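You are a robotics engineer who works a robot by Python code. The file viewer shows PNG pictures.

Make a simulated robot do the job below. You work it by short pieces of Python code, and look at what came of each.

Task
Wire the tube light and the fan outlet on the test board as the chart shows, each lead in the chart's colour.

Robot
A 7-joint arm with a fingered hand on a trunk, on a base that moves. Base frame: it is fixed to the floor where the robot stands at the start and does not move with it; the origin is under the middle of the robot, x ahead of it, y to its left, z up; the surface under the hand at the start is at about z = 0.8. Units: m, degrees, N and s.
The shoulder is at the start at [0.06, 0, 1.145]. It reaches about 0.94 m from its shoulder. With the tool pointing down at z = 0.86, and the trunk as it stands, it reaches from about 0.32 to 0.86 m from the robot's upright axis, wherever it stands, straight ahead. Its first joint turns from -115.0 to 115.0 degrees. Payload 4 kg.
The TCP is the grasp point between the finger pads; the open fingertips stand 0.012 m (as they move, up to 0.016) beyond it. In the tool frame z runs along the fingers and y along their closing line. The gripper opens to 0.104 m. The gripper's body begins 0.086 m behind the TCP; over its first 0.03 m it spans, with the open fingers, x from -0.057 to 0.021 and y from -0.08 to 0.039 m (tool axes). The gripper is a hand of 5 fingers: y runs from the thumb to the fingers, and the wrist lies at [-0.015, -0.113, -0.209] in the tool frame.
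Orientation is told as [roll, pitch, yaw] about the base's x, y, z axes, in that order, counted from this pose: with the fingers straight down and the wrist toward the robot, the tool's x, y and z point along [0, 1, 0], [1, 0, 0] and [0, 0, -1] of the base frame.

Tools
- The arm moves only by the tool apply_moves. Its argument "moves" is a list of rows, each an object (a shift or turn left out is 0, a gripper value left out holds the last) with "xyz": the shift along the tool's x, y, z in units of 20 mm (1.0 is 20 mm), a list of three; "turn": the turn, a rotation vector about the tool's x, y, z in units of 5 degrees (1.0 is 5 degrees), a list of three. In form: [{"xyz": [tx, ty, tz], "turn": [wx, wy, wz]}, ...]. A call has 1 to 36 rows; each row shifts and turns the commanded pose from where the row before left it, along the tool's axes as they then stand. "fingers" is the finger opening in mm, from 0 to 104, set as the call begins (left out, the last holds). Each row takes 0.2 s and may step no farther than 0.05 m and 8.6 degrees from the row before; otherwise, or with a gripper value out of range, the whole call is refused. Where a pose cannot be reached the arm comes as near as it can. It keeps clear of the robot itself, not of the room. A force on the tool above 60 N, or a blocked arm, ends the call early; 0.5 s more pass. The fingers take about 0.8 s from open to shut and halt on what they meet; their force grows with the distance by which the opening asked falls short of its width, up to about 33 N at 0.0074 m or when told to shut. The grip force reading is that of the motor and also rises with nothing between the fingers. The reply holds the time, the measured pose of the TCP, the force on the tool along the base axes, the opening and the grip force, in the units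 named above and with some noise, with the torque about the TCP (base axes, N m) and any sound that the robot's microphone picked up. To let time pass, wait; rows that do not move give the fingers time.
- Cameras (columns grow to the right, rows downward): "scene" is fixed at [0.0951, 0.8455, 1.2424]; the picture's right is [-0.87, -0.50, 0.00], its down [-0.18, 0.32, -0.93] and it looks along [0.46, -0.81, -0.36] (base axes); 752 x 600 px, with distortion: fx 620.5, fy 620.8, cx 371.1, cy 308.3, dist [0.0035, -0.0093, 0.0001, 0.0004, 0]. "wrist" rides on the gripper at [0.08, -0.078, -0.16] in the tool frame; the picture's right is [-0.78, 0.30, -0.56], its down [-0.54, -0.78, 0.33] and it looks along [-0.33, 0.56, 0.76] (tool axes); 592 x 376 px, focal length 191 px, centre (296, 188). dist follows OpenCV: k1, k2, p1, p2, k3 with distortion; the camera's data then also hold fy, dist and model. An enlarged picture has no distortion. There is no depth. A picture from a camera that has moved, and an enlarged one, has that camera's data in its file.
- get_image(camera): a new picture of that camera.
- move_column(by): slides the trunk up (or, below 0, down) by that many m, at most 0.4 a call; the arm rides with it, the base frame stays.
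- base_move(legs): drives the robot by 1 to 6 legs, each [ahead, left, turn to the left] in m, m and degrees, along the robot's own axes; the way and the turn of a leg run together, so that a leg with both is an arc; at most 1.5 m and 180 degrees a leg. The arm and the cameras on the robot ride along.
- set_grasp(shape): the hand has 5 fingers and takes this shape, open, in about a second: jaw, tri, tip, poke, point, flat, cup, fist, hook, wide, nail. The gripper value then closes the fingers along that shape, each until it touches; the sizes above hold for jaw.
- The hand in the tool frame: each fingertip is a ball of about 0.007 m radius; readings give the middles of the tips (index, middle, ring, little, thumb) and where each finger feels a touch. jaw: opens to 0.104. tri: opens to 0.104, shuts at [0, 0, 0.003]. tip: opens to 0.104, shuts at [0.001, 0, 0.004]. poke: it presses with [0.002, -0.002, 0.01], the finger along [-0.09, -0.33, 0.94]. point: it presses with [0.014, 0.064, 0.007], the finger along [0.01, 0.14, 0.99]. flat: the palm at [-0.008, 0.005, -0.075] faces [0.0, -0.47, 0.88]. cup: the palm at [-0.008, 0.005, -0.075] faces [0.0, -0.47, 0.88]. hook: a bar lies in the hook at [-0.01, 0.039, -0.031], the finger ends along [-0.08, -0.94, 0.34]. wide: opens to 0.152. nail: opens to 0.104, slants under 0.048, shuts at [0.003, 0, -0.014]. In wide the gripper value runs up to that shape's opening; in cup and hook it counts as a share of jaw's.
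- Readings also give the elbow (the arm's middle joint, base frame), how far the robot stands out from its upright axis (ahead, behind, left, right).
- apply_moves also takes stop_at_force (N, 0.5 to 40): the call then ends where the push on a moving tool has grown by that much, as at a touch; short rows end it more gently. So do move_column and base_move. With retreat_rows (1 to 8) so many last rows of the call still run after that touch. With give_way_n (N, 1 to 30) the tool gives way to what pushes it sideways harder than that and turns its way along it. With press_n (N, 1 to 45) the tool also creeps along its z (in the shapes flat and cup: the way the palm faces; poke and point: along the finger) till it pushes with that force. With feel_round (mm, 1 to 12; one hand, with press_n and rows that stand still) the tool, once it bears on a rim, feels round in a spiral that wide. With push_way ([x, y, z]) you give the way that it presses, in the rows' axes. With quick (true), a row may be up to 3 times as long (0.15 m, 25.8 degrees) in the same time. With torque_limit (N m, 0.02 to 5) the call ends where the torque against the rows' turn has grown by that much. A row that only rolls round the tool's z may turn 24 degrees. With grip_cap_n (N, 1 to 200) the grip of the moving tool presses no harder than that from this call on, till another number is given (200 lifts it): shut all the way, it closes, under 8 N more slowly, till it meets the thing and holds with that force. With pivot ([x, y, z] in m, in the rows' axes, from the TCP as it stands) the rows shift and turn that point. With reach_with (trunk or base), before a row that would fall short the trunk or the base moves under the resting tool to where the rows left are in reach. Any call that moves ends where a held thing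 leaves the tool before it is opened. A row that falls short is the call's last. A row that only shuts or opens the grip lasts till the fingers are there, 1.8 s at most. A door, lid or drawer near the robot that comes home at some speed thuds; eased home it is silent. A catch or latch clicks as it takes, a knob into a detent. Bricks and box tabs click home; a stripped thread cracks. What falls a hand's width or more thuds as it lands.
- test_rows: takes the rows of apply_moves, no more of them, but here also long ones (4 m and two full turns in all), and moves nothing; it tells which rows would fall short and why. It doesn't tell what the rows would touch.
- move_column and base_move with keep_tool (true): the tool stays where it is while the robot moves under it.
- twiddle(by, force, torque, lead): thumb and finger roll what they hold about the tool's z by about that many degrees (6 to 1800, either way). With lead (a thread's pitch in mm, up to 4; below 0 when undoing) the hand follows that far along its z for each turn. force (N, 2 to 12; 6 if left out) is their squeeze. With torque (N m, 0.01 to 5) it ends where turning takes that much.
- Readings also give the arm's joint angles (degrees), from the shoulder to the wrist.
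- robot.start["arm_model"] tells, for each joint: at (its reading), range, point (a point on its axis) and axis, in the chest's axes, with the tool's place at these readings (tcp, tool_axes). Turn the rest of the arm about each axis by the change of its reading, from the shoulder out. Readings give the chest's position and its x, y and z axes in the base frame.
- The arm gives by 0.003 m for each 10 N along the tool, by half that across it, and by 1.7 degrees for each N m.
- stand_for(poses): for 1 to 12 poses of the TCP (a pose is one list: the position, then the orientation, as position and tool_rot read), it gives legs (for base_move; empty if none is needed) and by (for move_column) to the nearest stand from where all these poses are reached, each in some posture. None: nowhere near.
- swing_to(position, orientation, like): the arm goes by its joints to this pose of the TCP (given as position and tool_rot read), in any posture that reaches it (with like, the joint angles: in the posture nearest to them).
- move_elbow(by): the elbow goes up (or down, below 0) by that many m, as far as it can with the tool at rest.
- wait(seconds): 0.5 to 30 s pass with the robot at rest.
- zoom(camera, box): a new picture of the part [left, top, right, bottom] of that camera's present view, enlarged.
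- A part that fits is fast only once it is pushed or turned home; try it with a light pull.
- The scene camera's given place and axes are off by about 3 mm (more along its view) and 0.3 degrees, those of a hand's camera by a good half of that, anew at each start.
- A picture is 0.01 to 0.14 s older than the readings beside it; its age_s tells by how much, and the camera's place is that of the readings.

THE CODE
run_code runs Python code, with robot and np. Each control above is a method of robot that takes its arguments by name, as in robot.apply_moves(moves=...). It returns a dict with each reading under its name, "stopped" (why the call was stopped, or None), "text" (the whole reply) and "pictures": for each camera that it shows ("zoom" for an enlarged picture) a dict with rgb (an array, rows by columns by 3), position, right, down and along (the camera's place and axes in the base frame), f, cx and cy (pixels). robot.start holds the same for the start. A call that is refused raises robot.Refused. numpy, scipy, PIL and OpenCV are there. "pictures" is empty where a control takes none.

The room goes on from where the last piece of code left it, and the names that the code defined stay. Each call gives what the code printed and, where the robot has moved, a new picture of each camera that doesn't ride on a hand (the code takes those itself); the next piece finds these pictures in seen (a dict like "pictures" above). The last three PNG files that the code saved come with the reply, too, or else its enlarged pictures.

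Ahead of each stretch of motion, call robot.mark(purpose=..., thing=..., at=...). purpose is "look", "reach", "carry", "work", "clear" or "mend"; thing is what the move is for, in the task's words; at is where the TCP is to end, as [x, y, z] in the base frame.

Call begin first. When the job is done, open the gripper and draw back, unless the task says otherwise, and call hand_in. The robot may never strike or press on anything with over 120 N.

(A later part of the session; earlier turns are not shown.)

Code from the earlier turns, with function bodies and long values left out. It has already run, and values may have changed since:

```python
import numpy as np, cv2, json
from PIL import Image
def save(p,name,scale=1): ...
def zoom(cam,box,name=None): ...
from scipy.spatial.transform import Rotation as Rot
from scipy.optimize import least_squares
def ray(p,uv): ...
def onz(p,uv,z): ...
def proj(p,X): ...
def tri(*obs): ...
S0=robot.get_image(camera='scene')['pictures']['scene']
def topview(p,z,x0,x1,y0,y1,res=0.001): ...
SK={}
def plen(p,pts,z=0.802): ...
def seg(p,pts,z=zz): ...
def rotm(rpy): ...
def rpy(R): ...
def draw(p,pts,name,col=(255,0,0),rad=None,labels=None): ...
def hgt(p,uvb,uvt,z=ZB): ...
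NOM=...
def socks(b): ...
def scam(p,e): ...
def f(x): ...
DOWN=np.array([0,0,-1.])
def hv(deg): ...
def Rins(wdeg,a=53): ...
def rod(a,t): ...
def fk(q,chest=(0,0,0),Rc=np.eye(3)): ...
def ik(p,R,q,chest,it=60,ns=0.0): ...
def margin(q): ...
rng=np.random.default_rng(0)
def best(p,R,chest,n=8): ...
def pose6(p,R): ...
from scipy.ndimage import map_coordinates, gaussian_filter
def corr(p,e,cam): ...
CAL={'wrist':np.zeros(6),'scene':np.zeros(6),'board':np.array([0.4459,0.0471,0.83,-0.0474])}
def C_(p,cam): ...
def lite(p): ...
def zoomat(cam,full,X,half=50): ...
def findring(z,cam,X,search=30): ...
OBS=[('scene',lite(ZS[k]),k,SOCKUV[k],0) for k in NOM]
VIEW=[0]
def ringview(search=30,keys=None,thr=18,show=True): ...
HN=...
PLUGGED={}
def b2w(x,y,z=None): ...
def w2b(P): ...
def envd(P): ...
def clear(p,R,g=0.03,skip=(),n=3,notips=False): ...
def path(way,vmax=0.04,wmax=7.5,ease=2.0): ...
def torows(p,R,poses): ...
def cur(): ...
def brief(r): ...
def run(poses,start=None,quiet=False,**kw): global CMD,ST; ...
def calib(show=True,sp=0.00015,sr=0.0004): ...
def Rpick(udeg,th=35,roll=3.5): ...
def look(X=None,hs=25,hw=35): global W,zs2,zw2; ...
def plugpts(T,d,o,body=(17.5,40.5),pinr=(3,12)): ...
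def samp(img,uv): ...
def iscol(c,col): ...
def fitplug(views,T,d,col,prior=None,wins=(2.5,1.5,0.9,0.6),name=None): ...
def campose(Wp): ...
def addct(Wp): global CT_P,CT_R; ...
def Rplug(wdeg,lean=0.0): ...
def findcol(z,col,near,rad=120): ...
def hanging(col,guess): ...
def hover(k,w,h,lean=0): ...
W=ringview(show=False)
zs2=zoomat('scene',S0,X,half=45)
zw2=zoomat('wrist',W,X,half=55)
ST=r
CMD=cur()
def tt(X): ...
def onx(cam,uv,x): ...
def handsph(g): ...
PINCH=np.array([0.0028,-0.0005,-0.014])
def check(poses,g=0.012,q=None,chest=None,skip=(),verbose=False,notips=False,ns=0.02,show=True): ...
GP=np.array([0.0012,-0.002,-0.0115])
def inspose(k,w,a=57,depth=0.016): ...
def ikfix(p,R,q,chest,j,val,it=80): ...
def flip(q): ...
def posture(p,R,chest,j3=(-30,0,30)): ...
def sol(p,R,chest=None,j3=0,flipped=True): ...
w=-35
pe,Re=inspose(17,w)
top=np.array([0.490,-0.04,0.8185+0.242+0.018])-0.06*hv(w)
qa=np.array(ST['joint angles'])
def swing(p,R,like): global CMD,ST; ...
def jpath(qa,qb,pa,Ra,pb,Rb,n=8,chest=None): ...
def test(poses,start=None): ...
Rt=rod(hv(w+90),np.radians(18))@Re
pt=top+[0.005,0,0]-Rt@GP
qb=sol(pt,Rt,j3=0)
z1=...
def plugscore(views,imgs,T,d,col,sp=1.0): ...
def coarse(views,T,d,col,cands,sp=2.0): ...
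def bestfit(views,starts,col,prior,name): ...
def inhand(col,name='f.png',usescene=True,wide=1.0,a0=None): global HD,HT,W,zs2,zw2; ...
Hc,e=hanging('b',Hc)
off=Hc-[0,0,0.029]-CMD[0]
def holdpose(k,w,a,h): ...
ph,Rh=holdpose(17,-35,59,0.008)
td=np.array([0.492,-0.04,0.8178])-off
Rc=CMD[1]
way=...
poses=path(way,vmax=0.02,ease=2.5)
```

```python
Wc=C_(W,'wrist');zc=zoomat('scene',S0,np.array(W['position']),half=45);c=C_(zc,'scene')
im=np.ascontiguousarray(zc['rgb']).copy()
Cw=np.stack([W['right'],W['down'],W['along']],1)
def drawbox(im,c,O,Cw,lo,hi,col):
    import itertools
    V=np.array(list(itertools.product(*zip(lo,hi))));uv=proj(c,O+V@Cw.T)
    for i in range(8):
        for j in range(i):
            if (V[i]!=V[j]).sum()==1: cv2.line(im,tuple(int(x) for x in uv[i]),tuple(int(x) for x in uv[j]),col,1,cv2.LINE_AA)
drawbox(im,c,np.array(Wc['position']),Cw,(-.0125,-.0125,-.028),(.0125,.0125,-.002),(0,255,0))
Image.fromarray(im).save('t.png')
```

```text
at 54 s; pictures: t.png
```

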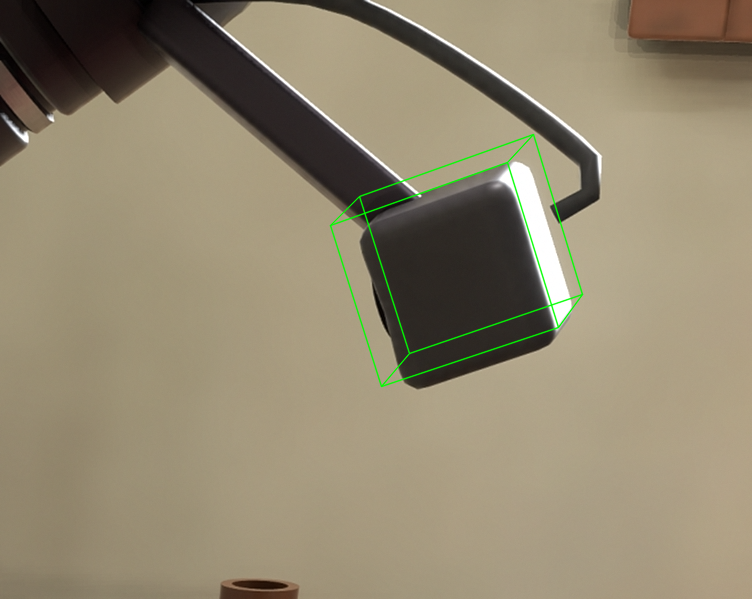

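```python
import itertools
_hs=handsph
CAMS=np.array([np.r_[CT_P+CT_R@np.array(v),0.004] for v in itertools.product((-.010,.010),(-.010,.010),(-.025,-.005))]+[np.r_[CT_P+CT_R@np.array([0,0,-.015]),0.0135]])
def handsph(g):
    L=_hs(g);L[23]=CAMS[-1];L[24,3]=0.008;return np.vstack([L,CAMS[:-1]])
HN=HN[:25]+['cam']*8
def hanging(col,guess,name=None):
    Wp=robot.get_image(camera='wrist')['pictures']['wrist']
    a=C_(zoomat('scene',S0,guess,half=50),'scene');b=C_(zoomat('wrist',Wp,guess,half=60),'wrist')
    X,e=tri((a,findcol(a,col,proj(a,guess),160)),(b,findcol(b,col,proj(b,guess),120)))
    cands=[(X+[0,0,z],DOWN) for z in np.arange(-0.042,-0.016,0.001)]
    return bestfit([b,a],coarse([b,a],X,DOWN,col,cands)[:2],col,None,name)
Th,dh=hanging('b',Hc);off=Th-CMD[0];print(Th,dh,off)
ph,Rh=holdpose(17,-35,58,0.008);print(Rh@HD,clear(ph-[0,0,0.024],Rh,0.012,skip=('s17',)))
td=np.array([0.492,-0.04,0.8178])-off;Rc=CMD[1]
way=[CMD,(td+[-0.002,0,0.008],Rc),(td+[0.022,0,-0.022],Rc),(td+[0.07,0.01,-0.075],Rc),(np.array([0.565,0.02,0.925]),Rins(-35,52)),(ph,Rh)]
poses=path(way,vmax=0.02,ease=2.5);q=check(poses,ns=0)
r=run(poses)
z1=zoom('scene',[300,230,500,390],'z1.png')
T,d=inhand('b');print('tip-socket',(T-SK[17])*1000,d)
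```

```text
scores [np.float64(47.2), np.float64(47.2)]
[0.4843 0.021  0.856 ] [-0.0092  0.0204 -0.9998] [ 0.0306  0.0297 -0.2143]
[-0.2043  0.1398 -0.9689] [(4.1, 's3', 'cam'), (4.6, 'starter', 'tip'), (8.7, 'starterb', 'tip')]
rows 20 ik err 0.0001 margin 14 q end [  25.   70.   36.  114.   -3.  -61. -102.] clear (13.2, 'starter', 'tip', 19) arm 0.087
t 58.2 pos [0.6032, 0.0505, 0.8618] rot [-58.2, -4.7, 54.9] F [-0.1, -0.2, 0.8] gap 0.0054 grip 6.7 q [27.5, 70.7, 38.0, 115.1, -3.7, -61.3, -104.4] stopped None
{'touch': [[0.0016, 0.0043, -0.0109], None, None, None, [0.0041, -0.007, -0.0118]], "joints allow a turn about the tool's z of": [80.0, -260.0]}
  off mm [-1.4182 -0.6808 -0.5906] deg [-0.26 -0.06 -0.12]
scores [np.float64(27.7), np.float64(27.8), np.float64(27.8), np.float64(27.8), np.float64(27.8)]
tip in tool mm [28.9966 -2.8296  1.2401] a 70.6 side -3.7 at30 [ 0.76   -0.8944 -8.7073]
tip-socket [-1.4487 -0.2515  7.4098] [-0.169   0.1352 -0.9763]
at 59 s; pictures: scene, z1.png, f.png
```

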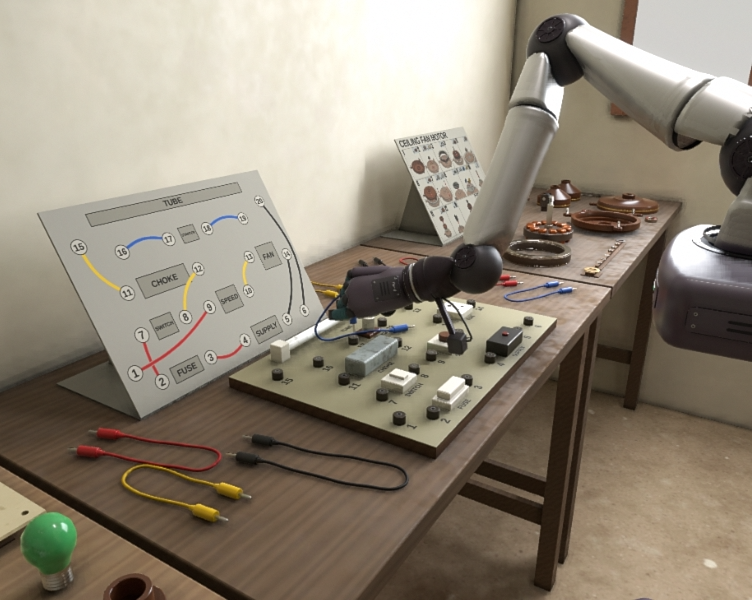

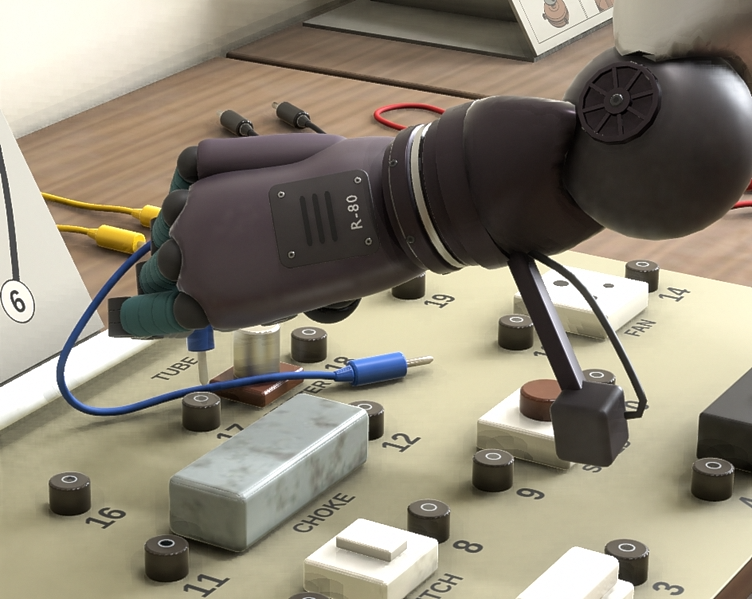

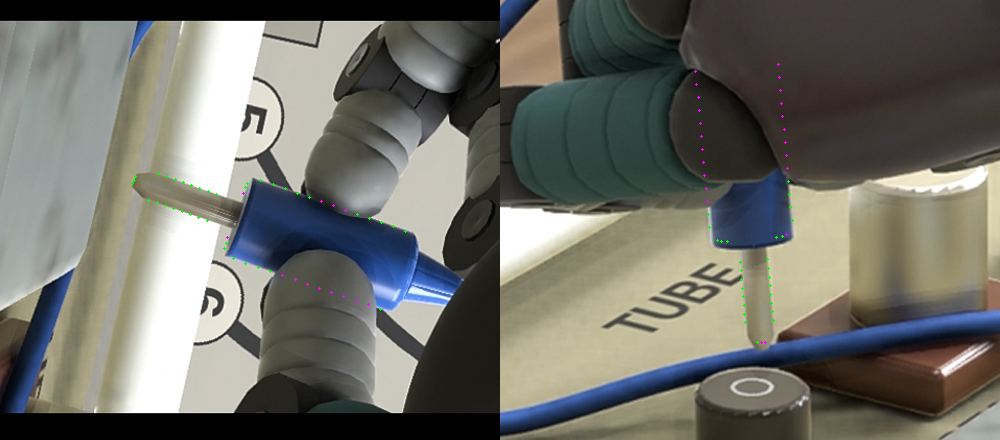

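```python
W=ringview(search=25);save(W,'w.png',2);calib()
zq=zoomat('scene',S0,SK[17],half=40);draw(C_(zq,'scene'),[SK[17]],'z1.png')
```

```text
[(8, 111, [-0.9, -5.1]), (9, 103, [-7.0, 26.0]), (11, 74, [6.7, -4.3]), (12, 105, [4.2, 9.1]), (15, 38, [4.6, -1.0]), (18, 51, [4.1, 8.0])]
{'wrist': array([ 0.0021, -0.0016,  0.003 ,  0.0021, -0.0014,  0.0013]), 'scene': array([-0.0033,  0.001 ,  0.0027,  0.0015, -0.0081,  0.0003]), 'board': array([ 0.4557,  0.0496,  0.8298, -0.04  ])}
sd [0.19 0.26 0.22 0.27 0.31 0.32 0.46 0.23 0.23 0.1  0.35 0.17 0.17 0.25 0.21 0.36]
views [[-0.03  0.09 -0.03 -0.02 -0.6  -0.13]
 [ 0.04  0.4  -0.35 -0.92 -0.15  0.07]
 [ 0.17  0.82  0.12 -0.14  0.97 -0.3 ]
 [-0.67 -0.98 -0.56  0.46 -0.02 -0.15]
 [ 0.61 -0.26  0.23 -0.01  0.68  0.32]
 [-0.23 -0.15  0.39  0.47 -0.76  0.23]] tips [ 3.3  0.2 -0.5 -1.9]
at 59 s; pictures: w.png, z1.png
```

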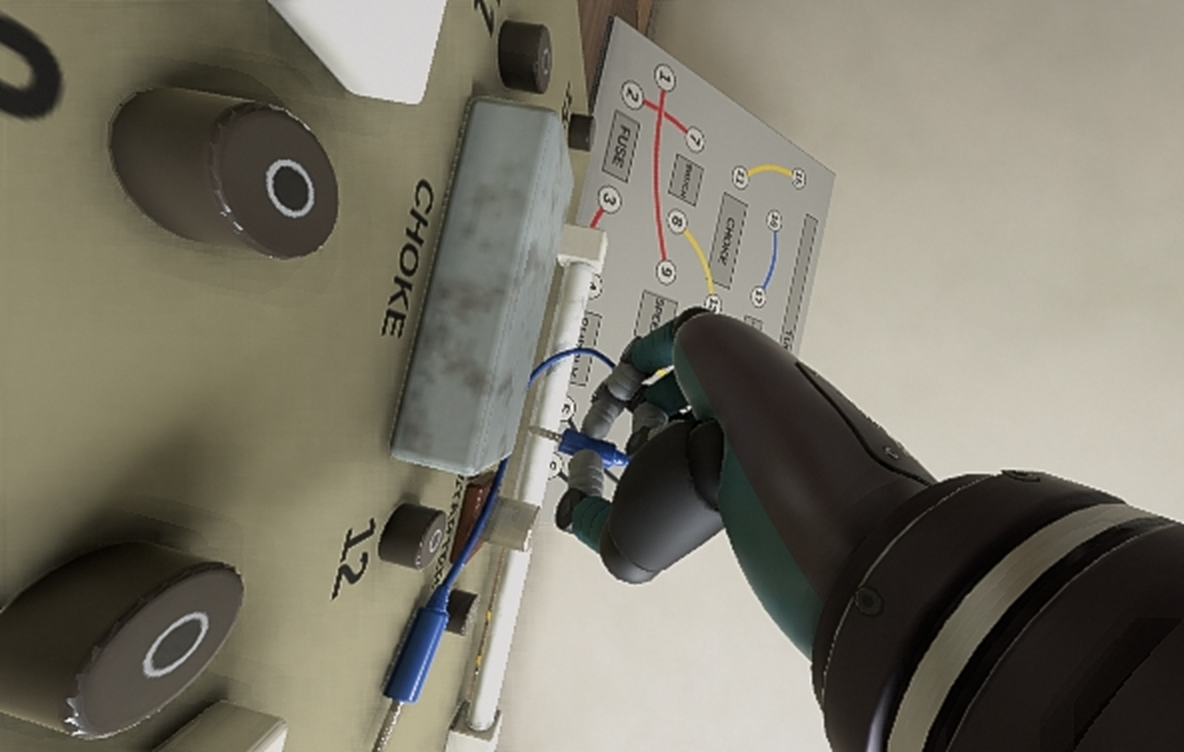

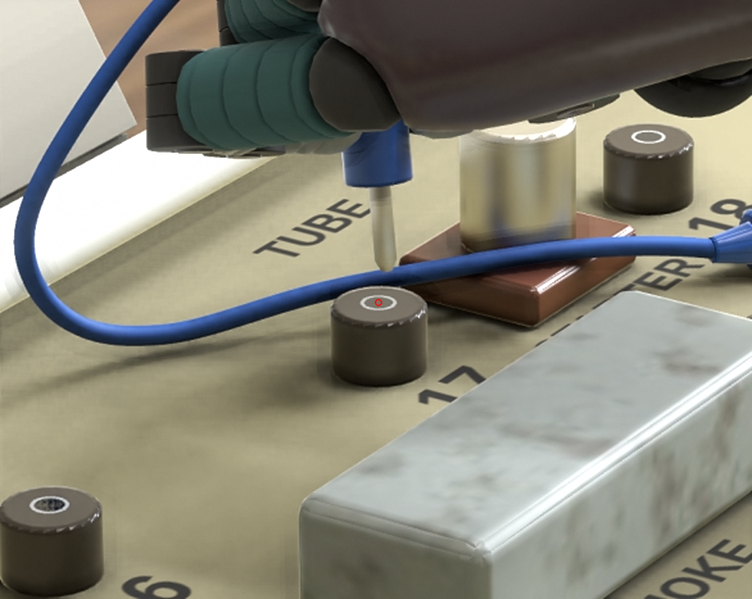

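```python
VC={}
def key(p): return tuple(np.round(np.r_[p['position'],p['along']],4))
def C_(p,cam):
    e=CAL[cam]
    if cam=='wrist': e=e+VC.get(key(p),0)
    return corr(p,e,cam)
def findring(z,cam,X,search=30):
    p=C_(z,cam);a=np.linspace(0,2*np.pi,32,endpoint=False);c=np.stack([np.cos(a),np.sin(a),0*a],1)
    ppm=p['f']/((X-p['position'])@p['along'])/1000
    g=gaussian_filter(z['rgb'].astype(float).mean(2),max(0.6,ppm*0.12));uv=proj(p,X)
    r0,r1,r2=[proj(p,X+c*r) for r in(0.00283,0.0014,0.0046)]
    def sc(d):
        s=[map_coordinates(g,[(r[None,:,1]+d[:,1:2]),(r[None,:,0]+d[:,0:1])],order=1,mode='constant') for r in(r0,r1,r2)]
        m=s[0]-np.maximum(s[1],s[2]); return m.mean(1)-0.3*m.std(1)
    se=int(6+2.5*ppm);D=np.stack(np.meshgrid(np.arange(-se,se+1),np.arange(-se,se+1)),-1).reshape(-1,2).astype(float)
    s=sc(D);d=D[s.argmax()]
    D=d+np.stack(np.meshgrid(np.arange(-1,1.01,.1),np.arange(-1,1.01,.1)),-1).reshape(-1,2);s=sc(D)
    return uv+D[s.argmax()],s.max(),D[s.argmax()]
def wview(keep=False,show=True):
    global W
    W=robot.get_image(camera='wrist')['pictures']['wrist'];VC.pop(key(W),None);ob=[]
    for k in NOM:
        if k in PLUGGED: continue
        z=zoomat('wrist',W,SK[k])
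        if z is None: continue
        uv,sc,d=findring(z,'wrist',SK[k])
        if sc>35: ob.append((lite(z),k,uv,sc))
    def f(x): return np.concatenate([(proj(corr(z,CAL['wrist']+x,'wrist'),SK[k])-uv)/(0.5+40/sc**1.2+0.03/np.linalg.norm(SK[k]-z['position'])) for z,k,uv,sc in ob]+[x[:3]/0.0006,x[3:]/0.001])
    r=least_squares(f,np.zeros(6),x_scale=1e-3,loss='soft_l1',f_scale=1.5);VC[key(W)]=r.x
    if show: print('rings',[o[1] for o in ob],'corr',(r.x*1000).round(2),'max res %.1f'%(abs(r.fun[:-6]).max() if ob else 0))
    if keep:
        VIEW[0]+=1
        for i,(z,k,uv,sc) in enumerate(ob):
            if abs(r.fun[2*i:2*i+2]).max()<2.5: OBS.append(('wrist',z,k,uv,VIEW[0]))
    return W
def toolpose(Wp=None):
    Wp=W if Wp is None else Wp
    return campose(corr(Wp,VC.get(key(Wp),np.zeros(6)),'wrist'))
OBS[:]=[o for o in OBS if o[4]!=VIEW[0]]
wview(keep=True);calib(sp=0.0005,sr=0.0008)
def inhand(col,name='f.png',usescene=True,wide=1.0,a0=None,keep=False):
    global W,zs2,zw2,HT,HD,TP
    wview(keep=keep);addct(W);p,R=TP=toolpose()
    if a0 is not None: HD=np.array([np.sin(np.radians(a0)),-0.04,np.cos(np.radians(a0))]);HD/=np.linalg.norm(HD);HT=GP+0.03*HD
    T,d=p+R@HT,R@HD
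    zw2=zoomat('wrist',W,T-0.018*d,half=48);views=[C_(zw2,'wrist')]
    if usescene: zs2=zoomat('scene',S0,T-0.018*d,half=50);views.append(C_(zs2,'scene'))
    G=HT-0.03*HD;cands=[(T,d)]
    for i in range(int(500*wide)):
        dd=Rot.from_rotvec(rng.normal(0,1,3)*[0.04,0.12,0.04]*wide).apply(HD);g=G+rng.normal(0,1,3)*[0.0012,0.0006,0.0012]*wide
        cands.append((p+R@(g+0.03*dd),R@dd))
    sg=(0.003,0.002,0.003) if usescene else (0.002,0.0004,0.002)
    pr=lambda T2,d2:np.r_[(R.T@(T2-0.03*d2-p)-G)/sg,(R.T@d2-HD)/([0.3,0.1,0.3] if usescene else [0.3,0.02,0.3])]
    T,d=bestfit(views,coarse(views,T,d,col,cands),col,pr,name);HT,HD=R.T@(T-p),R.T@d
    print('tip in tool mm',HT*1000,'a %.1f side %.1f'%(np.degrees(np.arctan2(HD[0],HD[2])),np.degrees(np.arcsin(HD[1]))),'at30',(HT-0.03*HD)*1000)
    return T,d
T,d=inhand('b');print('tip-socket',(T-SK[17])*1000,d,'tool-cmd',(TP[0]-CMD[0])*1000)
```

```text
rings [8, 9, 11, 12, 15, 18] corr [-0.27 -0.24  0.48  0.47 -0.57 -0.13] max res 0.5
{'wrist': array([ 0.0026, -0.0015,  0.0026,  0.0024, -0.0016,  0.0009]), 'scene': array([-0.003 ,  0.0006,  0.0026,  0.0015, -0.0085,  0.0002]), 'board': array([ 0.4559,  0.0495,  0.8302, -0.0395])}
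sd [0.35 0.45 0.4  0.45 0.45 0.51 0.74 0.33 0.4  0.1  0.54 0.24 0.35 0.45 0.31 0.57]
views [[-0.07  0.18 -0.16  0.36 -0.93 -0.36]
 [ 0.03  0.36 -0.46 -0.44 -0.3   0.33]
 [ 0.07  0.74  0.11 -0.22  1.1  -0.6 ]
 [-0.94 -1.26 -0.81  0.01  0.    0.09]
 [ 0.77 -0.23  0.52 -0.21  0.4   0.4 ]
 [-0.3  -0.16  0.98  0.66 -0.5   0.19]] tips [ 2.8  0.  -0.2 -1.4]
rings [8, 9, 11, 12, 15, 18] corr [-0.31 -0.15  0.98  0.6  -0.31  0.18] max res 0.4
scores [np.float64(33.0), np.float64(33.0), np.float64(32.9), np.float64(33.0), np.float64(32.9)]
tip in tool mm [29.7272 -3.1469 -0.4572] a 70.5 side -3.6 at30 [  1.4994  -1.2573 -10.4384]
tip-socket [-1.9462  0.2991  6.6628] [-0.1676  0.136  -0.9764] tool-cmd [-1.3523 -0.0375 -0.3475]
at 59 s; pictures: f.png
```

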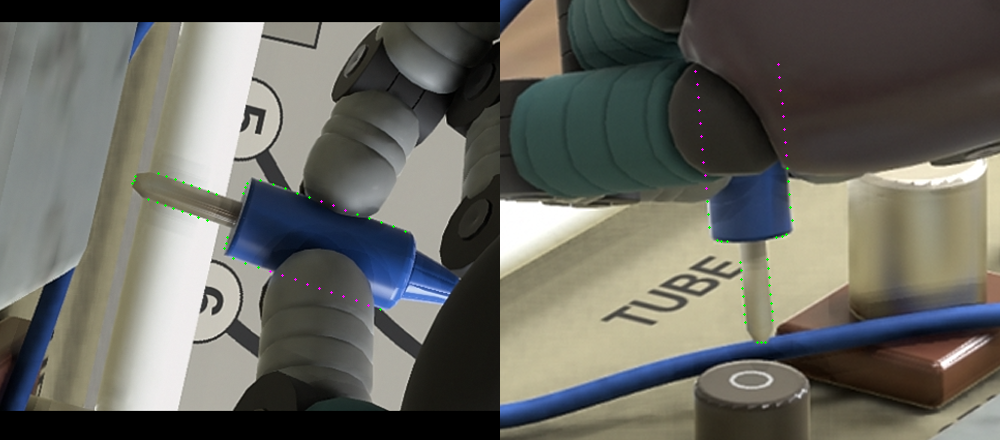

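```python
robot.mark(purpose='work',thing='first plug of the blue lead, into socket 17',at=[float(v) for v in inspose(17,-35)[0]])
e=T-SK[17];p0=CMD[0]-[e[0],e[1],0];Rc=CMD[1];h=e[2]
steps=[h-3.5e-3,h-1.5e-3,h,h+1e-3,h+2e-3,h+3e-3,h+4e-3]
r=run([(p0-[0,0,s],Rc) for s in steps],stop_at_force=2.5)
T,d=inhand('b');print('tip-socket',(T-SK[17])*1000,d)
```

```text
t 60.4 pos [0.606, 0.0494, 0.8528] rot [-58.0, -4.6, 55.0] F [-0.4, -0.3, 0.1] gap 0.0054 grip 6.0 q [27.8, 72.6, 37.9, 113.8, -4.8, -61.4, -104.8] stopped None
{'touch': [[0.0022, 0.004, -0.011], None, None, None, [0.0019, -0.007, -0.0117]], "joints allow a turn about the tool's z of": [80.0, -260.0]}
  off mm [-0.5645 -1.4817  1.0722] deg [-0.23  0.16 -0.  ]
rings [8, 9, 11, 12] corr [ 1.61  0.39  0.49 -0.86  0.33 -0.76] max res 0.7
scores [np.float64(23.8), np.float64(22.7), np.float64(23.8), np.float64(22.7), np.float64(22.7)]
tip in tool mm [30.1932 -2.7492 -1.5396] a 72.5 side -2.9 at30 [  1.6245  -1.2308 -10.5684]
tip-socket [-0.5317  0.3742 -3.0836] [-0.1886  0.1654 -0.968 ]
at 60 s; pictures: scene, f.png
```

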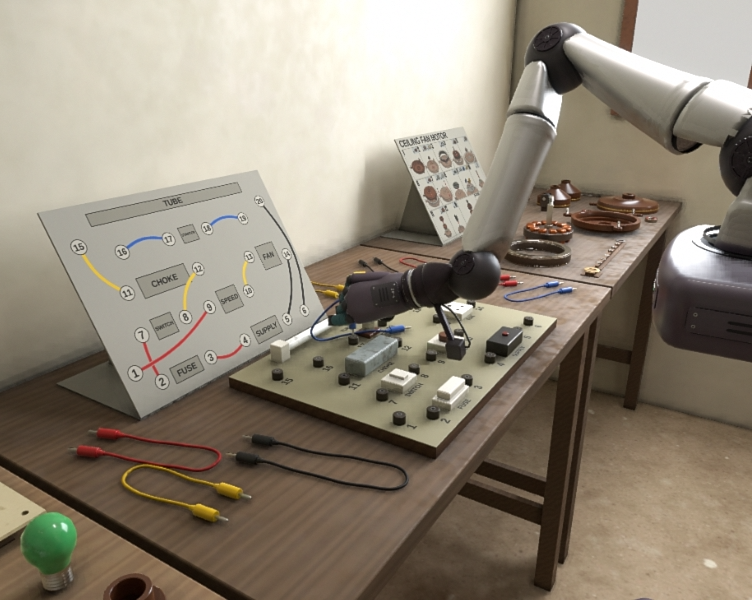

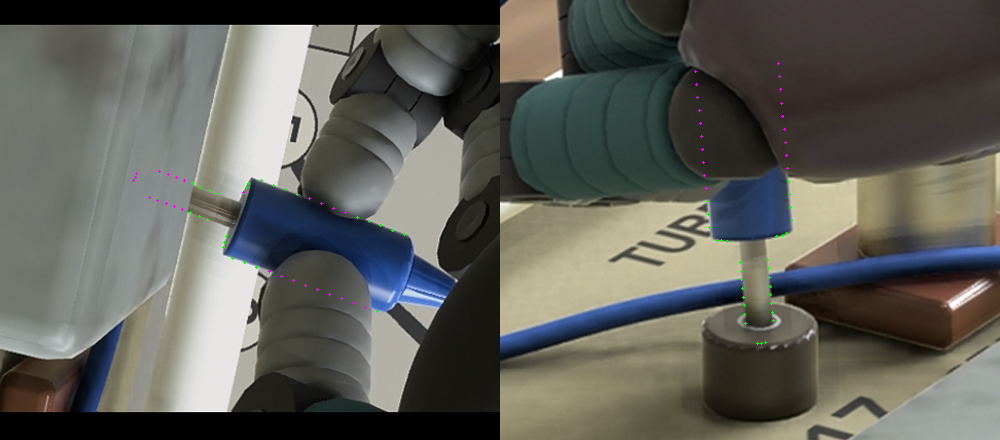

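```python
g=T-0.03*d-SK[17];p0=CMD[0]
r=run([(p0-np.r_[g[:2]*s,z],Rc) for s,z in[(0.25,0.0005),(0.5,0.001),(0.75,0.002),(1,0.003),(1,0.003),(1,0.003),(1,0.003)]],stop_at_force=5)
T,d=inhand('b',wide=1.5);print('tip-socket',(T-SK[17])*1000,d)
```

```text
t 62.0 pos [0.601, 0.0556, 0.8494] rot [-58.0, -4.5, 55.0] F [-0.3, -1.2, 2.5] gap 0.0049 grip 6.2 q [27.1, 73.1, 37.8, 114.2, -4.5, -62.6, -105.0] stopped None
{'mean force': [0.04, -0.48, 2.85], 'touch': [[0.0005, 0.0036, -0.0105], None, None, None, [0.0044, -0.0078, -0.0098]], "joints allow a turn about the tool's z of": [80.0, -260.0]}
  off mm [-0.4385  0.1302  0.6722] deg [-0.31  0.22 -0.  ]
rings [8, 9, 12] corr [-0.26  0.46  0.28  0.09  0.01 -0.15] max res 0.1
scores [np.float64(30.3), np.float64(30.3), np.float64(30.3), np.float64(31.3), np.float64(30.3)]
tip in tool mm [25.5328 -3.8825  4.4893] a 60.0 side -5.0 at30 [ -0.3471  -1.2548 -10.4547]
tip-socket [ 0.1466 -0.2698 -5.1594] [-0.033   0.0126 -0.9994]
at 62 s; pictures: scene, f.png
```

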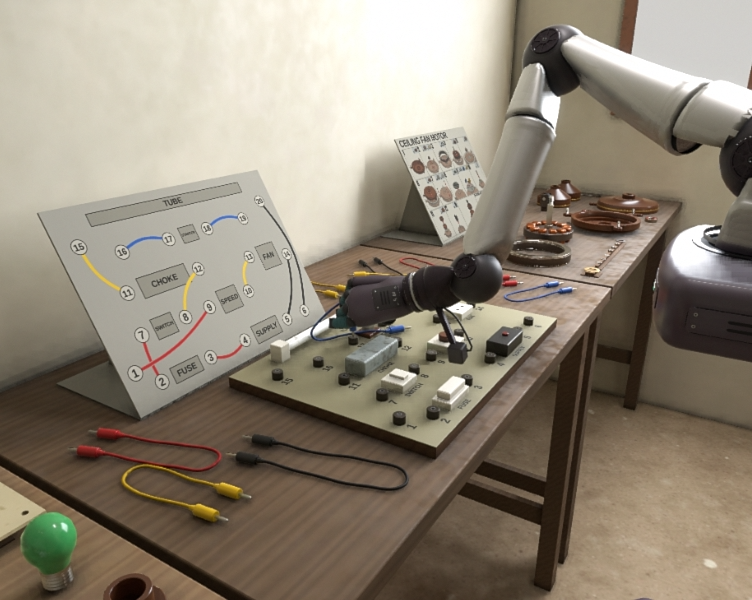

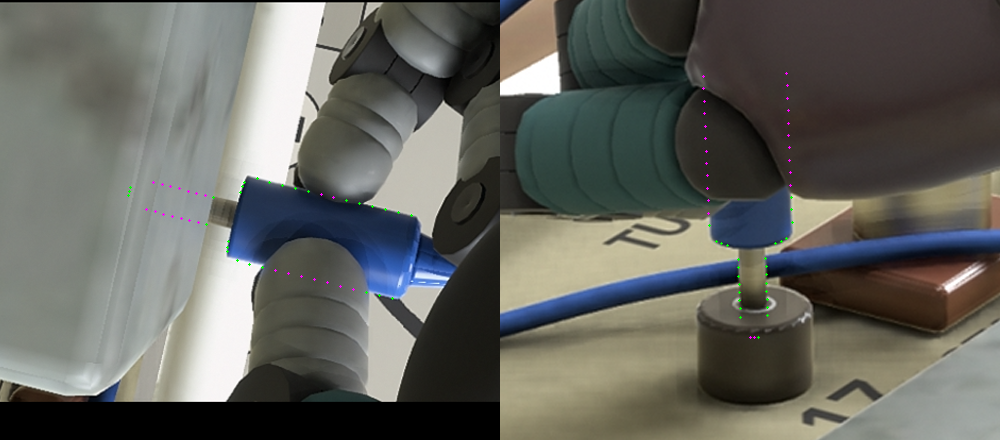

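```python
p0=CMD[0]
r=run([(p0-[0,0,z],Rc) for z in(0,0.001,0.003,0.005,0.007,0.007,0.007)],stop_at_force=10,fingers=0,grip_cap_n=14)
T,d=inhand('b',wide=1.5);print('tip-socket',(T-SK[17])*1000,d)
```

```text
t 63.6 pos [0.6013, 0.0556, 0.844] rot [-58.0, -4.5, 55.0] F [-2.8, -1.2, 6.2] gap 0.0049 grip 14.2 q [26.7, 74.1, 37.2, 113.5, -5.1, -62.9, -104.7] stopped None
{'mean force': [-2.53, -1.8, 6.36], 'touch': [[0.0019, 0.0042, -0.0092], None, None, None, [0.0043, -0.0084, -0.0097]], "joints allow a turn about the tool's z of": [80.0, -260.0]}
  off mm [-0.1385  0.1302  2.2722] deg [-0.31  0.22 -0.  ]
rings [8, 9, 12] corr [-0.16  0.64 -0.26 -0.1  -0.25 -0.19] max res 0.4
scores [np.float64(8.9), np.float64(9.9), np.float64(8.9), np.float64(8.9), np.float64(8.9)]
tip in tool mm [24.8602 -3.6995  3.6801] a 59.0 side -5.9 at30 [ -0.7302  -0.639  -11.6745]
tip-socket [ -0.0965   0.1094 -10.4022] [-0.0271 -0.0092 -0.9996]
at 64 s; pictures: scene, f.png
```

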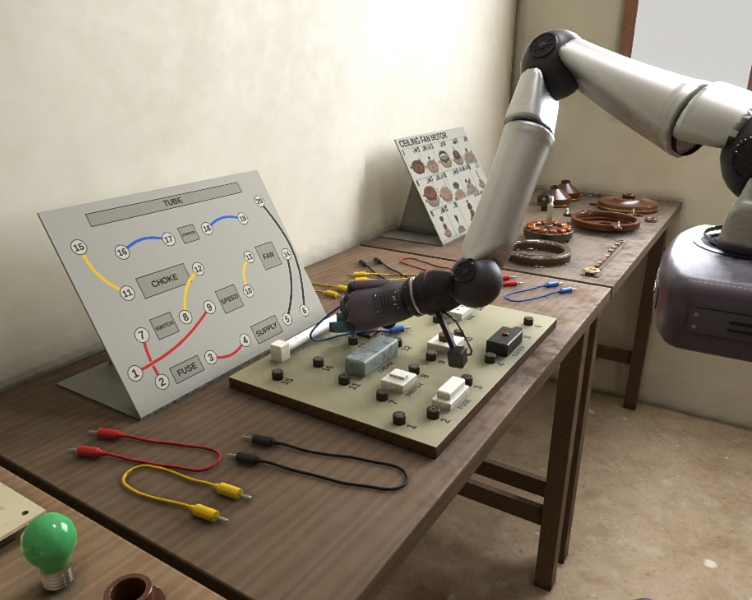

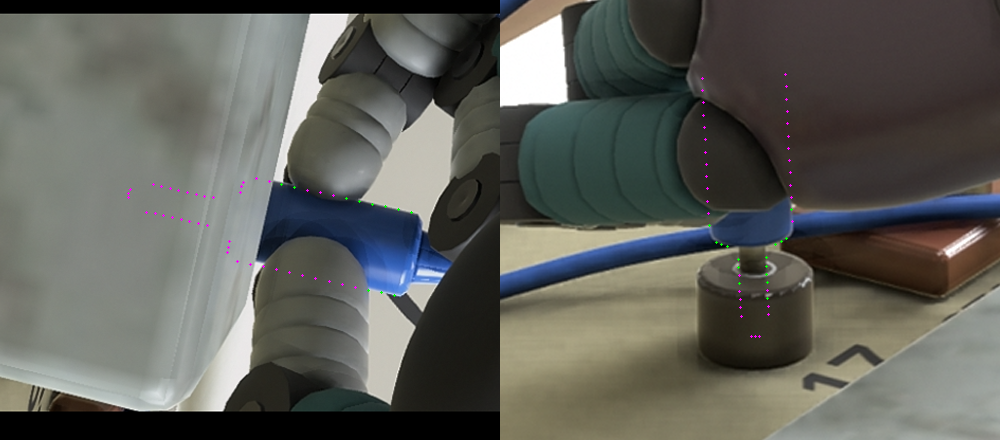

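```python
p0=CMD[0]
r=run([(p0-[0,0,z],Rc) for z in(0.002,0.004,0.006,0.0075,0.0085,0.0085,0.0085)],stop_at_force=9)
zq=zoomat('scene',S0,SK[17],half=30);draw(C_(zq,'scene'),[SK[17]],'z1.png')
W=robot.get_image(camera='wrist')['pictures']['wrist'];save(zoomat('wrist',W,SK[17]+[0,0,0.02],half=48),'z2.png')
```

```text
t 65.7 pos [0.6004, 0.0543, 0.8374] rot [-58.1, -4.7, 55.1] F [-2.6, -1.9, 9.9] gap 0.005 grip 14.0 q [26.4, 75.1, 36.7, 112.9, -5.8, -63.4, -104.4] stopped None
{'mean force': [-2.65, -1.7, 10.42], 'touch': [[0.0009, 0.0043, -0.0096], None, None, None, [0.0025, -0.0076, -0.0094]], "joints allow a turn about the tool's z of": [80.0, -260.0]}
  off mm [-1.0385 -1.1698  4.1722] deg [-0.21  0.02  0.09]
at 66 s; pictures: scene, z1.png, z2.png
```

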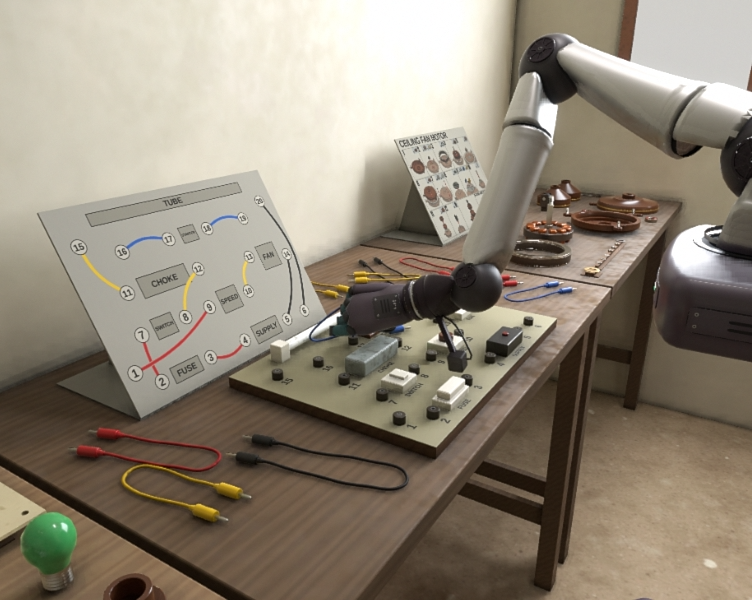

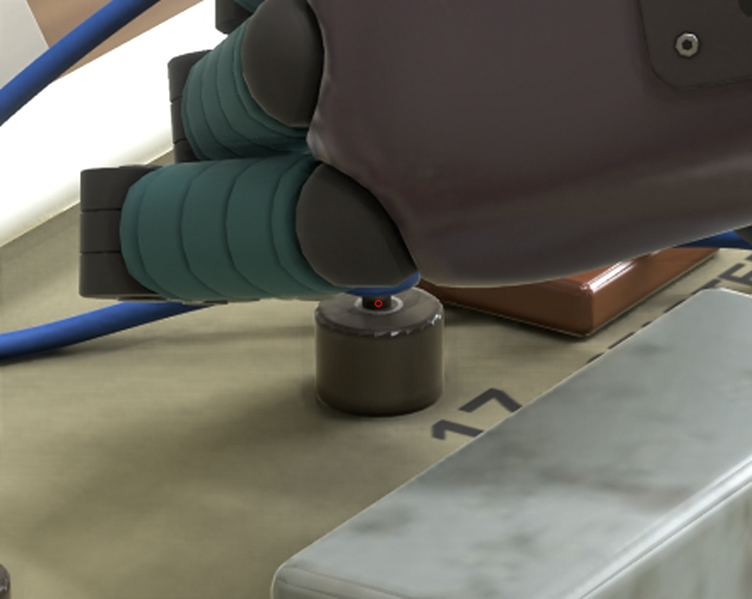

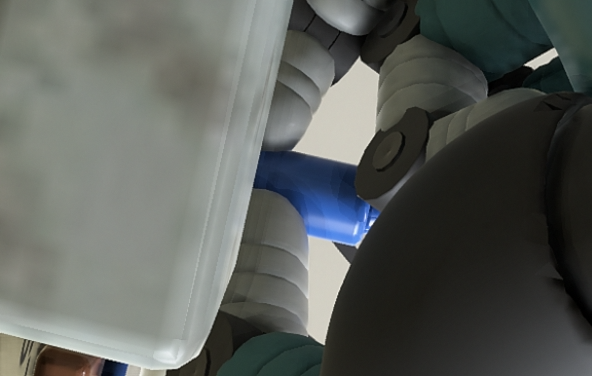

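```python
def rimview(k,name,depths=(12,16),half=20,cam='scene',col=None):
    full=S0 if cam=='scene' else robot.get_image(camera='wrist')['pictures']['wrist']
    z=zoomat(cam,full,SK[k]+[0,0,0.004],half=half);c=C_(z,cam);im=np.ascontiguousarray(z['rgb']).copy()
    a=np.linspace(0,2*np.pi,40,endpoint=False);circ=np.stack([np.cos(a),np.sin(a),0*a],1)
    v=c['position']-SK[k];circ=circ[circ@v>0]
    for dp,cl in zip(depths,[(0,255,0),(255,0,255),(0,255,255)]):
        for u in proj(c,SK[k]+[0,0,(16-dp)/1e3]+0.0058*circ): cv2.circle(im,(int(round(u[0])),int(round(u[1]))),1,cl,-1)
    Image.fromarray(im).save(name)
rimview(17,'z1.png')
p0=CMD[0]
r=run([(p0-[0,0,z],Rc) for z in(0,0,0,0.001,0.002,0.003,0.004,0.005,0.005,0.005)],stop_at_force=10,fingers=0,grip_cap_n=28)
rimview(17,'z2.png')
```

```text
t 67.9 pos [0.6005, 0.0552, 0.8324] rot [-58.1, -4.8, 55.1] F [-2.2, -2.0, 14.1] gap 0.0036 grip 27.4 q [26.2, 75.7, 36.3, 112.6, -6.2, -63.7, -104.2] stopped None
{'mean force': [-2.83, -2.69, 13.31], 'touch': [[-0.0001, 0.004, -0.0093], None, None, None, [0.001, -0.0073, -0.0086]], "joints allow a turn about the tool's z of": [70.0, -260.0], 'heard': 'snap'}
  off mm [-0.9385 -0.2698  4.1722] deg [-0.12 -0.04  0.09]
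at 68 s; pictures: scene, z1.png, z2.png
```

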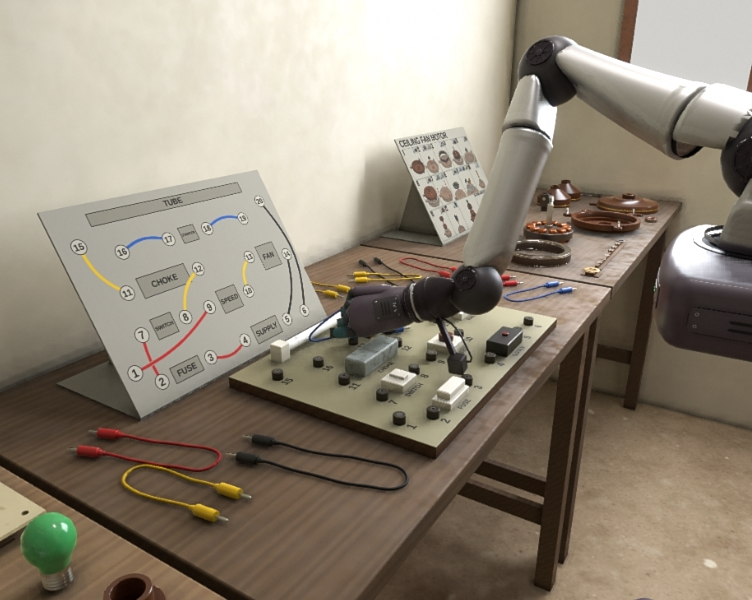

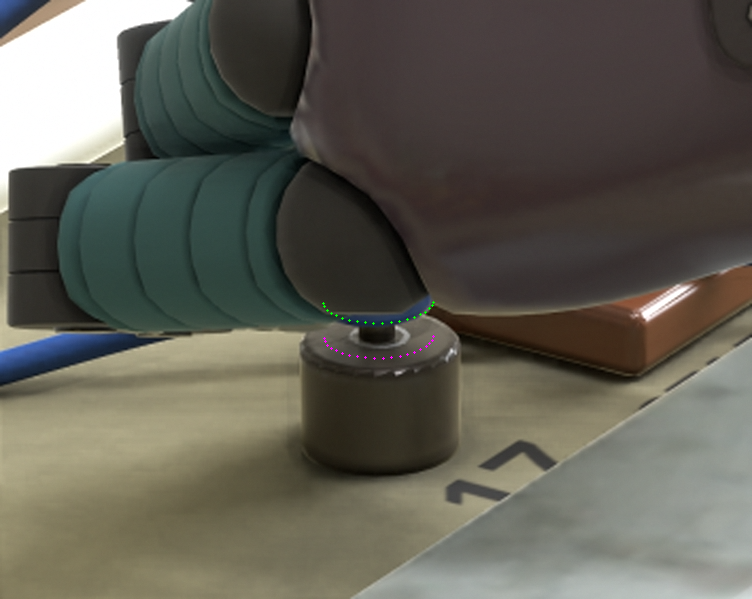

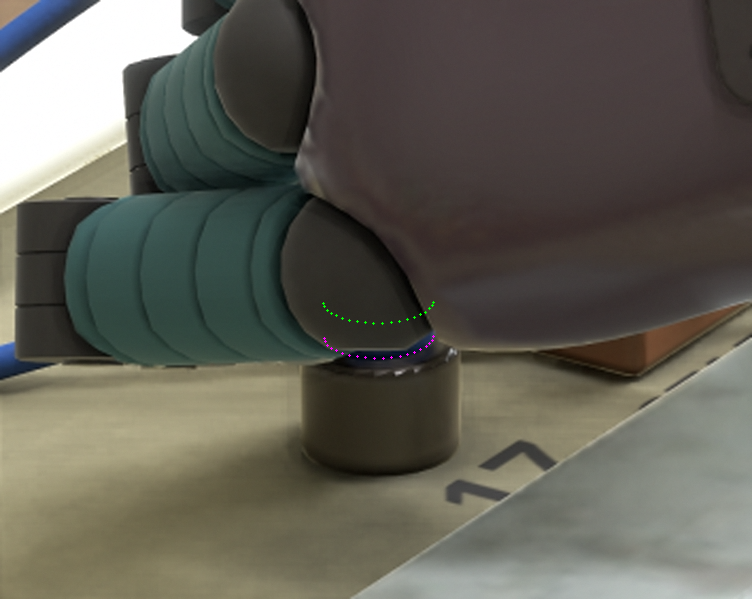

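```python
print(ST['wrist_torque'],clear(*cur(),0.012,skip=('s17',)))
PLUGGED[17]='b'
wview();save(W,'w.png',2)
zq=zoomat('scene',S0,np.array([0.52,-0.02,0.826]),half=50);save(zq,'z1.png')
```

```text
[-0.02, 0.08, 0.01] [(-2.7, 's3', 'cam'), (2.0, 'choke', 'tmcp'), (6.8, 'starterb', 'tip')]
rings [8, 9] corr [ 0.12  0.53  1.76  0.07  0.06 -0.38] max res 0.4
at 68 s; pictures: w.png, z1.png
```

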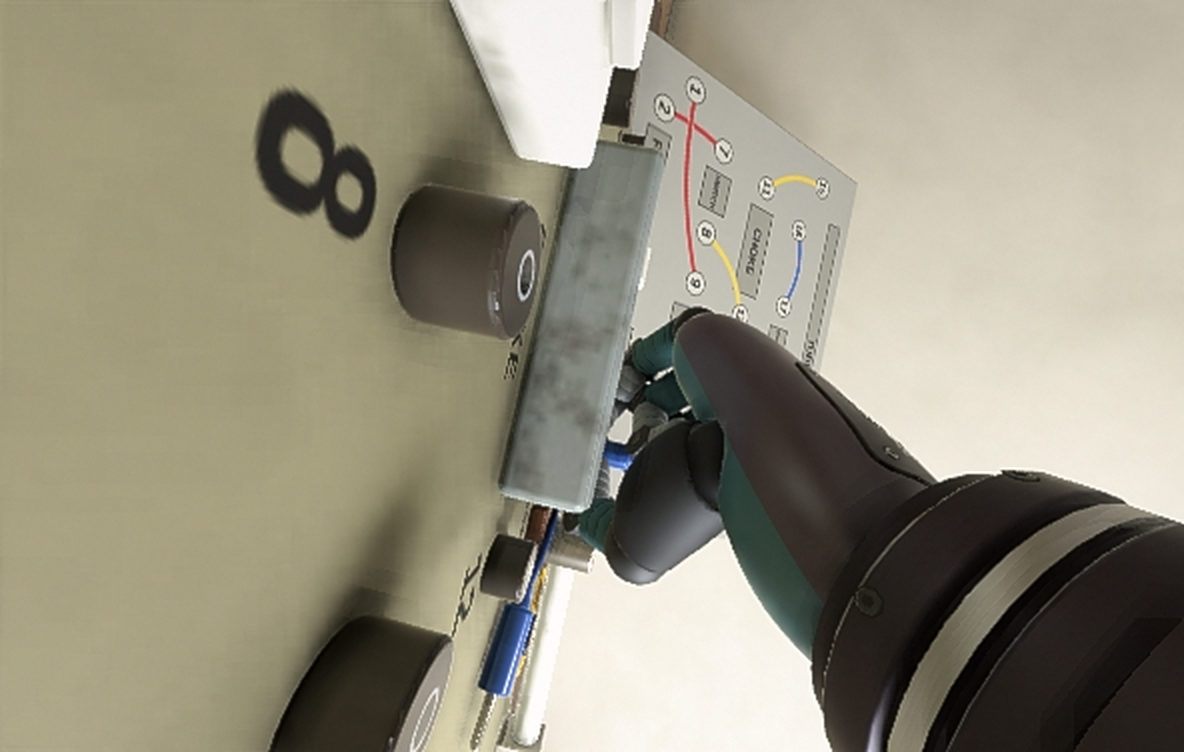

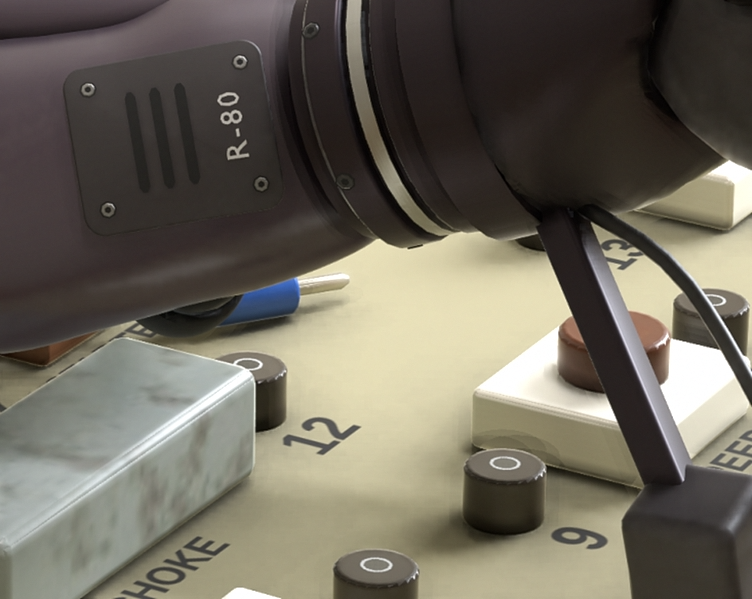

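```python
def lying(col,T,d,name='f.png',usescene=True,zs=None,spread=1.0):
    """fit a plug that lies near tip T, direction d"""
    T=np.array(T,float);d=np.array(d,float);d/=np.linalg.norm(d);views=[]
    zw=zoomat('wrist',W,T-0.02*d,half=48)
    if zw is not None and usescene!='only': views.append(C_(zw,'wrist'))
    if usescene: views.append(C_(zoomat('scene',S0,T-0.02*d,half=50),'scene'))
    cands=[(T,d)]
    for i in range(int(500*spread)):
        dd=Rot.from_rotvec(rng.normal(0,1,3)*[0.02,0.02,0.1]*spread).apply(d);cands.append((T-.025*d+rng.normal(0,1,3)*[.002,.002,.0003]*spread+.025*dd,dd))
    pr=None if zs is None else (lambda T2,d2:np.r_[(T2[2]-.03*d2[2]-zs-.006)/0.0003,d2[2]/0.01])
    T,d=bestfit(views,coarse(views,T,d,col,cands),col,pr,name)
    print('tip',T,'u %.1f slope %.1f'%(np.degrees(np.arctan2(d[1],d[0]))%360,np.degrees(np.arcsin(d[2]))),'at30',T-.03*d);return T,d
A,e=tri((C_(zq,'scene'),(349,280)),(C_(W,'wrist'),(237,373)));B,e2=tri((C_(zq,'scene'),(298,295)),(C_(W,'wrist'),(247,347)));print(A,e,B,e2)
T1,d1=lying('b',A,A-B)
```

```text
[ 0.534  -0.0336  0.8235] [0.0005 0.0005] [ 0.5388 -0.0187  0.825 ] [0.0004 0.0004]
scores [np.float64(34.4), np.float64(34.3), np.float64(30.8), np.float64(34.2), np.float64(34.1)]
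tip [ 0.5344 -0.0306  0.8238] u 259.4 slope -3.7 at30 [ 0.5399 -0.0012  0.8257]
at 68 s; pictures: f.png
```

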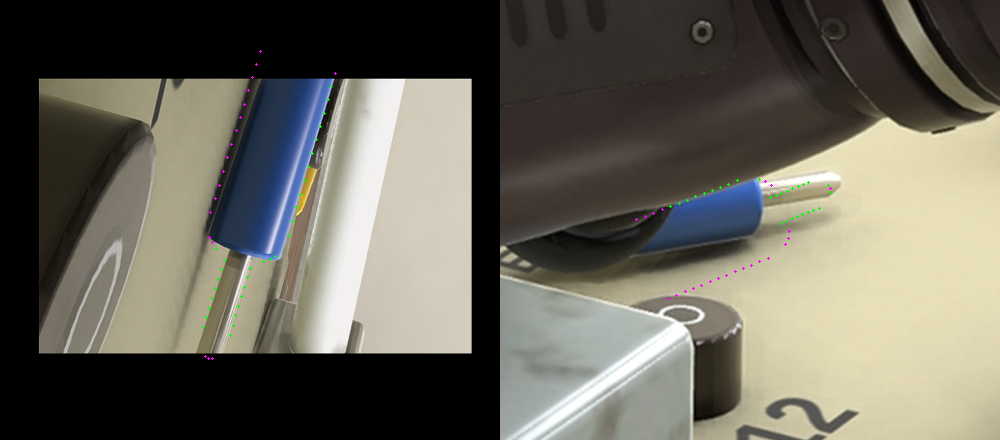

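```python
c=C_(z1,'scene');A=onz(c,(432,359),0.8242);B=onz(c,(355,374),0.8242);u=np.degrees(np.arctan2(*(A-B)[1::-1]))%360;print(A,B,np.linalg.norm(A-B),u)
ZBd=CAL['board'][2]-0.012;ZT=CAL['board'][2]-0.030
def pickpose(T,u,zs,th=20,s=0.031,roll=0.0):
    """ball centres 9.3 mm over the surface"""
    R=Rpick(u,th,roll) if roll else Rpick(u,th,1e-6)
    G=np.r_[np.array(T)[:2],0]-s*hv(u);G[2]=zs+0.0093
    return G-R@PINCH,R
T1=np.array([0.534,-0.0336,0.8242])
for th in(15,20,25): pg,Rg=pickpose(T1,u,ZBd,th);print(th,clear(pg,Rg,0.022,n=5))
pg,Rg=pickpose(T1,u,ZBd,20)
p0,Rc=CMD
way=[(p0+[0,0,0.005],Rc),(p0+[0,0,0.03]-0.022*hv(-35),Rc),(np.array([0.55,0.04,0.93]),Rins(0,25)),(np.array([0.54,0.0,0.91]),Rpick(215,8,1e-6)),(pg+[0,0,0.035],Rg)]
poses=path([CMD]+way);q=check(poses,0.022,ns=0,verbose=True,skip=('P17',));test(poses)
```

```text
[ 0.5296 -0.0428  0.8242] [ 0.552  -0.0099  0.8242] 0.03984731192398678 235.65316053227167
15 [(-7.8, 's18', 'tip'), (-2.1, 'starter', 'ldip'), (0.2, 'board', 'ttip'), (2.2, 's12', 'idip'), (5.1, 'P17', 'lmcp')]
20 [(-7.9, 's18', 'tip'), (-1.0, 'starter', 'ldip'), (-0.1, 'P17', 'palm2'), (0.2, 'board', 'ttip'), (2.1, 's12', 'idip')]
25 [(-8.1, 's18', 'tip'), (-6.8, 'P17', 'palm2'), (-0.0, 'starter', 'ldip'), (0.2, 'board', 'ttip'), (1.2, 's12', 'mpip')]
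0 [0.5983 0.058  0.8417] [  26.   75.   37.  114.   -5.  -64. -105.] 0.0002 (6.9, 's3', 'cam')
1 [0.581  0.068  0.8628] [  26.   71.   39.  118.   -2.  -63. -105.] 0.0 (20.7, 'choke', 'tip')
2 [0.5728 0.0665 0.8796] [  31.   64.   40.  121.   -3.  -51. -104.] 0.0001 (37.0, 'choke', 'ttip')
3 [0.5663 0.0632 0.8948] [  35.   59.   43.  121.   -6.  -38. -102.] 0.0001 (53.5, 'choke', 'ttip')
4 [0.5611 0.0587 0.9079] [  41.   55.   46.  120.   -9.  -24. -100.] 0.0 (67.9, 'choke', 'itip')
5 [0.557  0.0534 0.9184] [ 46.  55.  51. 117. -13. -10. -99.] 0.0 (78.6, 'choke', 'itip')
6 [0.5537 0.0478 0.9258] [ 51.  56.  56. 114. -16.   4. -99.] 0.0001 (86.6, 'choke', 'itip')
7 [0.5511 0.0423 0.9296] [  53.   59.   59.  109.  -17.   17. -101.] 0.0 (90.8, 'starter', 'ttip')
8 [0.5487 0.0371 0.9298] [  53.   61.   60.  103.  -17.   28. -102.] 0.0 (91.6, 'starter', 'ttip')
9 [0.5465 0.0309 0.9288] [  50.   61.   59.   98.  -17.   39. -103.] 0.0 (91.2, 'starter', 'ttip')
10 [0.5444 0.0241 0.9267] [  48.   63.   58.   92.  -17.   49. -104.] 0.0 (89.6, 'starter', 'ttip')
11 [0.5426 0.0171 0.9237] [  44.   64.   57.   86.  -18.   58. -106.] 0.0 (87.1, 'starter', 'ttip')
12 [0.5412 0.0104 0.9199] [  40.   66.   55.   80.  -19.   68. -107.] 0.0 (83.8, 'starter', 'ttip')
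13 [0.5403 0.0045 0.9153] [  36.   69.   54.   73.  -20.   77. -109.] 0.0 (79.7, 'starter', 'ttip')
14 [ 0.54   -0.0001  0.9099] [  32.   71.   52.   67.  -21.   85. -111.] 0.0 (74.4, 'starter', 'ttip')
15 [ 0.5413 -0.0036  0.8983] [  28.   74.   50.   62.  -24.   91. -114.] 0.0 (63.4, 'starter', 'ttip')
16 [ 0.5445 -0.0066  0.8784] [  23.   77.   48.   56.  -28.   96. -117.] 0.0 (44.8, 'starter', 'ttip')
17 [ 0.5482 -0.0088  0.8575] [  19.   81.   46.   51.  -31.  100. -121.] 0.0 (27.4, 'starter', 'ttip')
18 [ 0.5499 -0.0095  0.8484] [  17.   83.   45.   48.  -32.  101. -123.] 0.0 (19.3, 'starter', 'rdip')
rows 19 ik err 0.0002 margin 14 q end [  17.   83.   45.   48.  -32.  101. -123.] clear (6.9, 's3', 'cam', 0) arm 0.071
every row is in reach
at 68 s; pictures: scene
```

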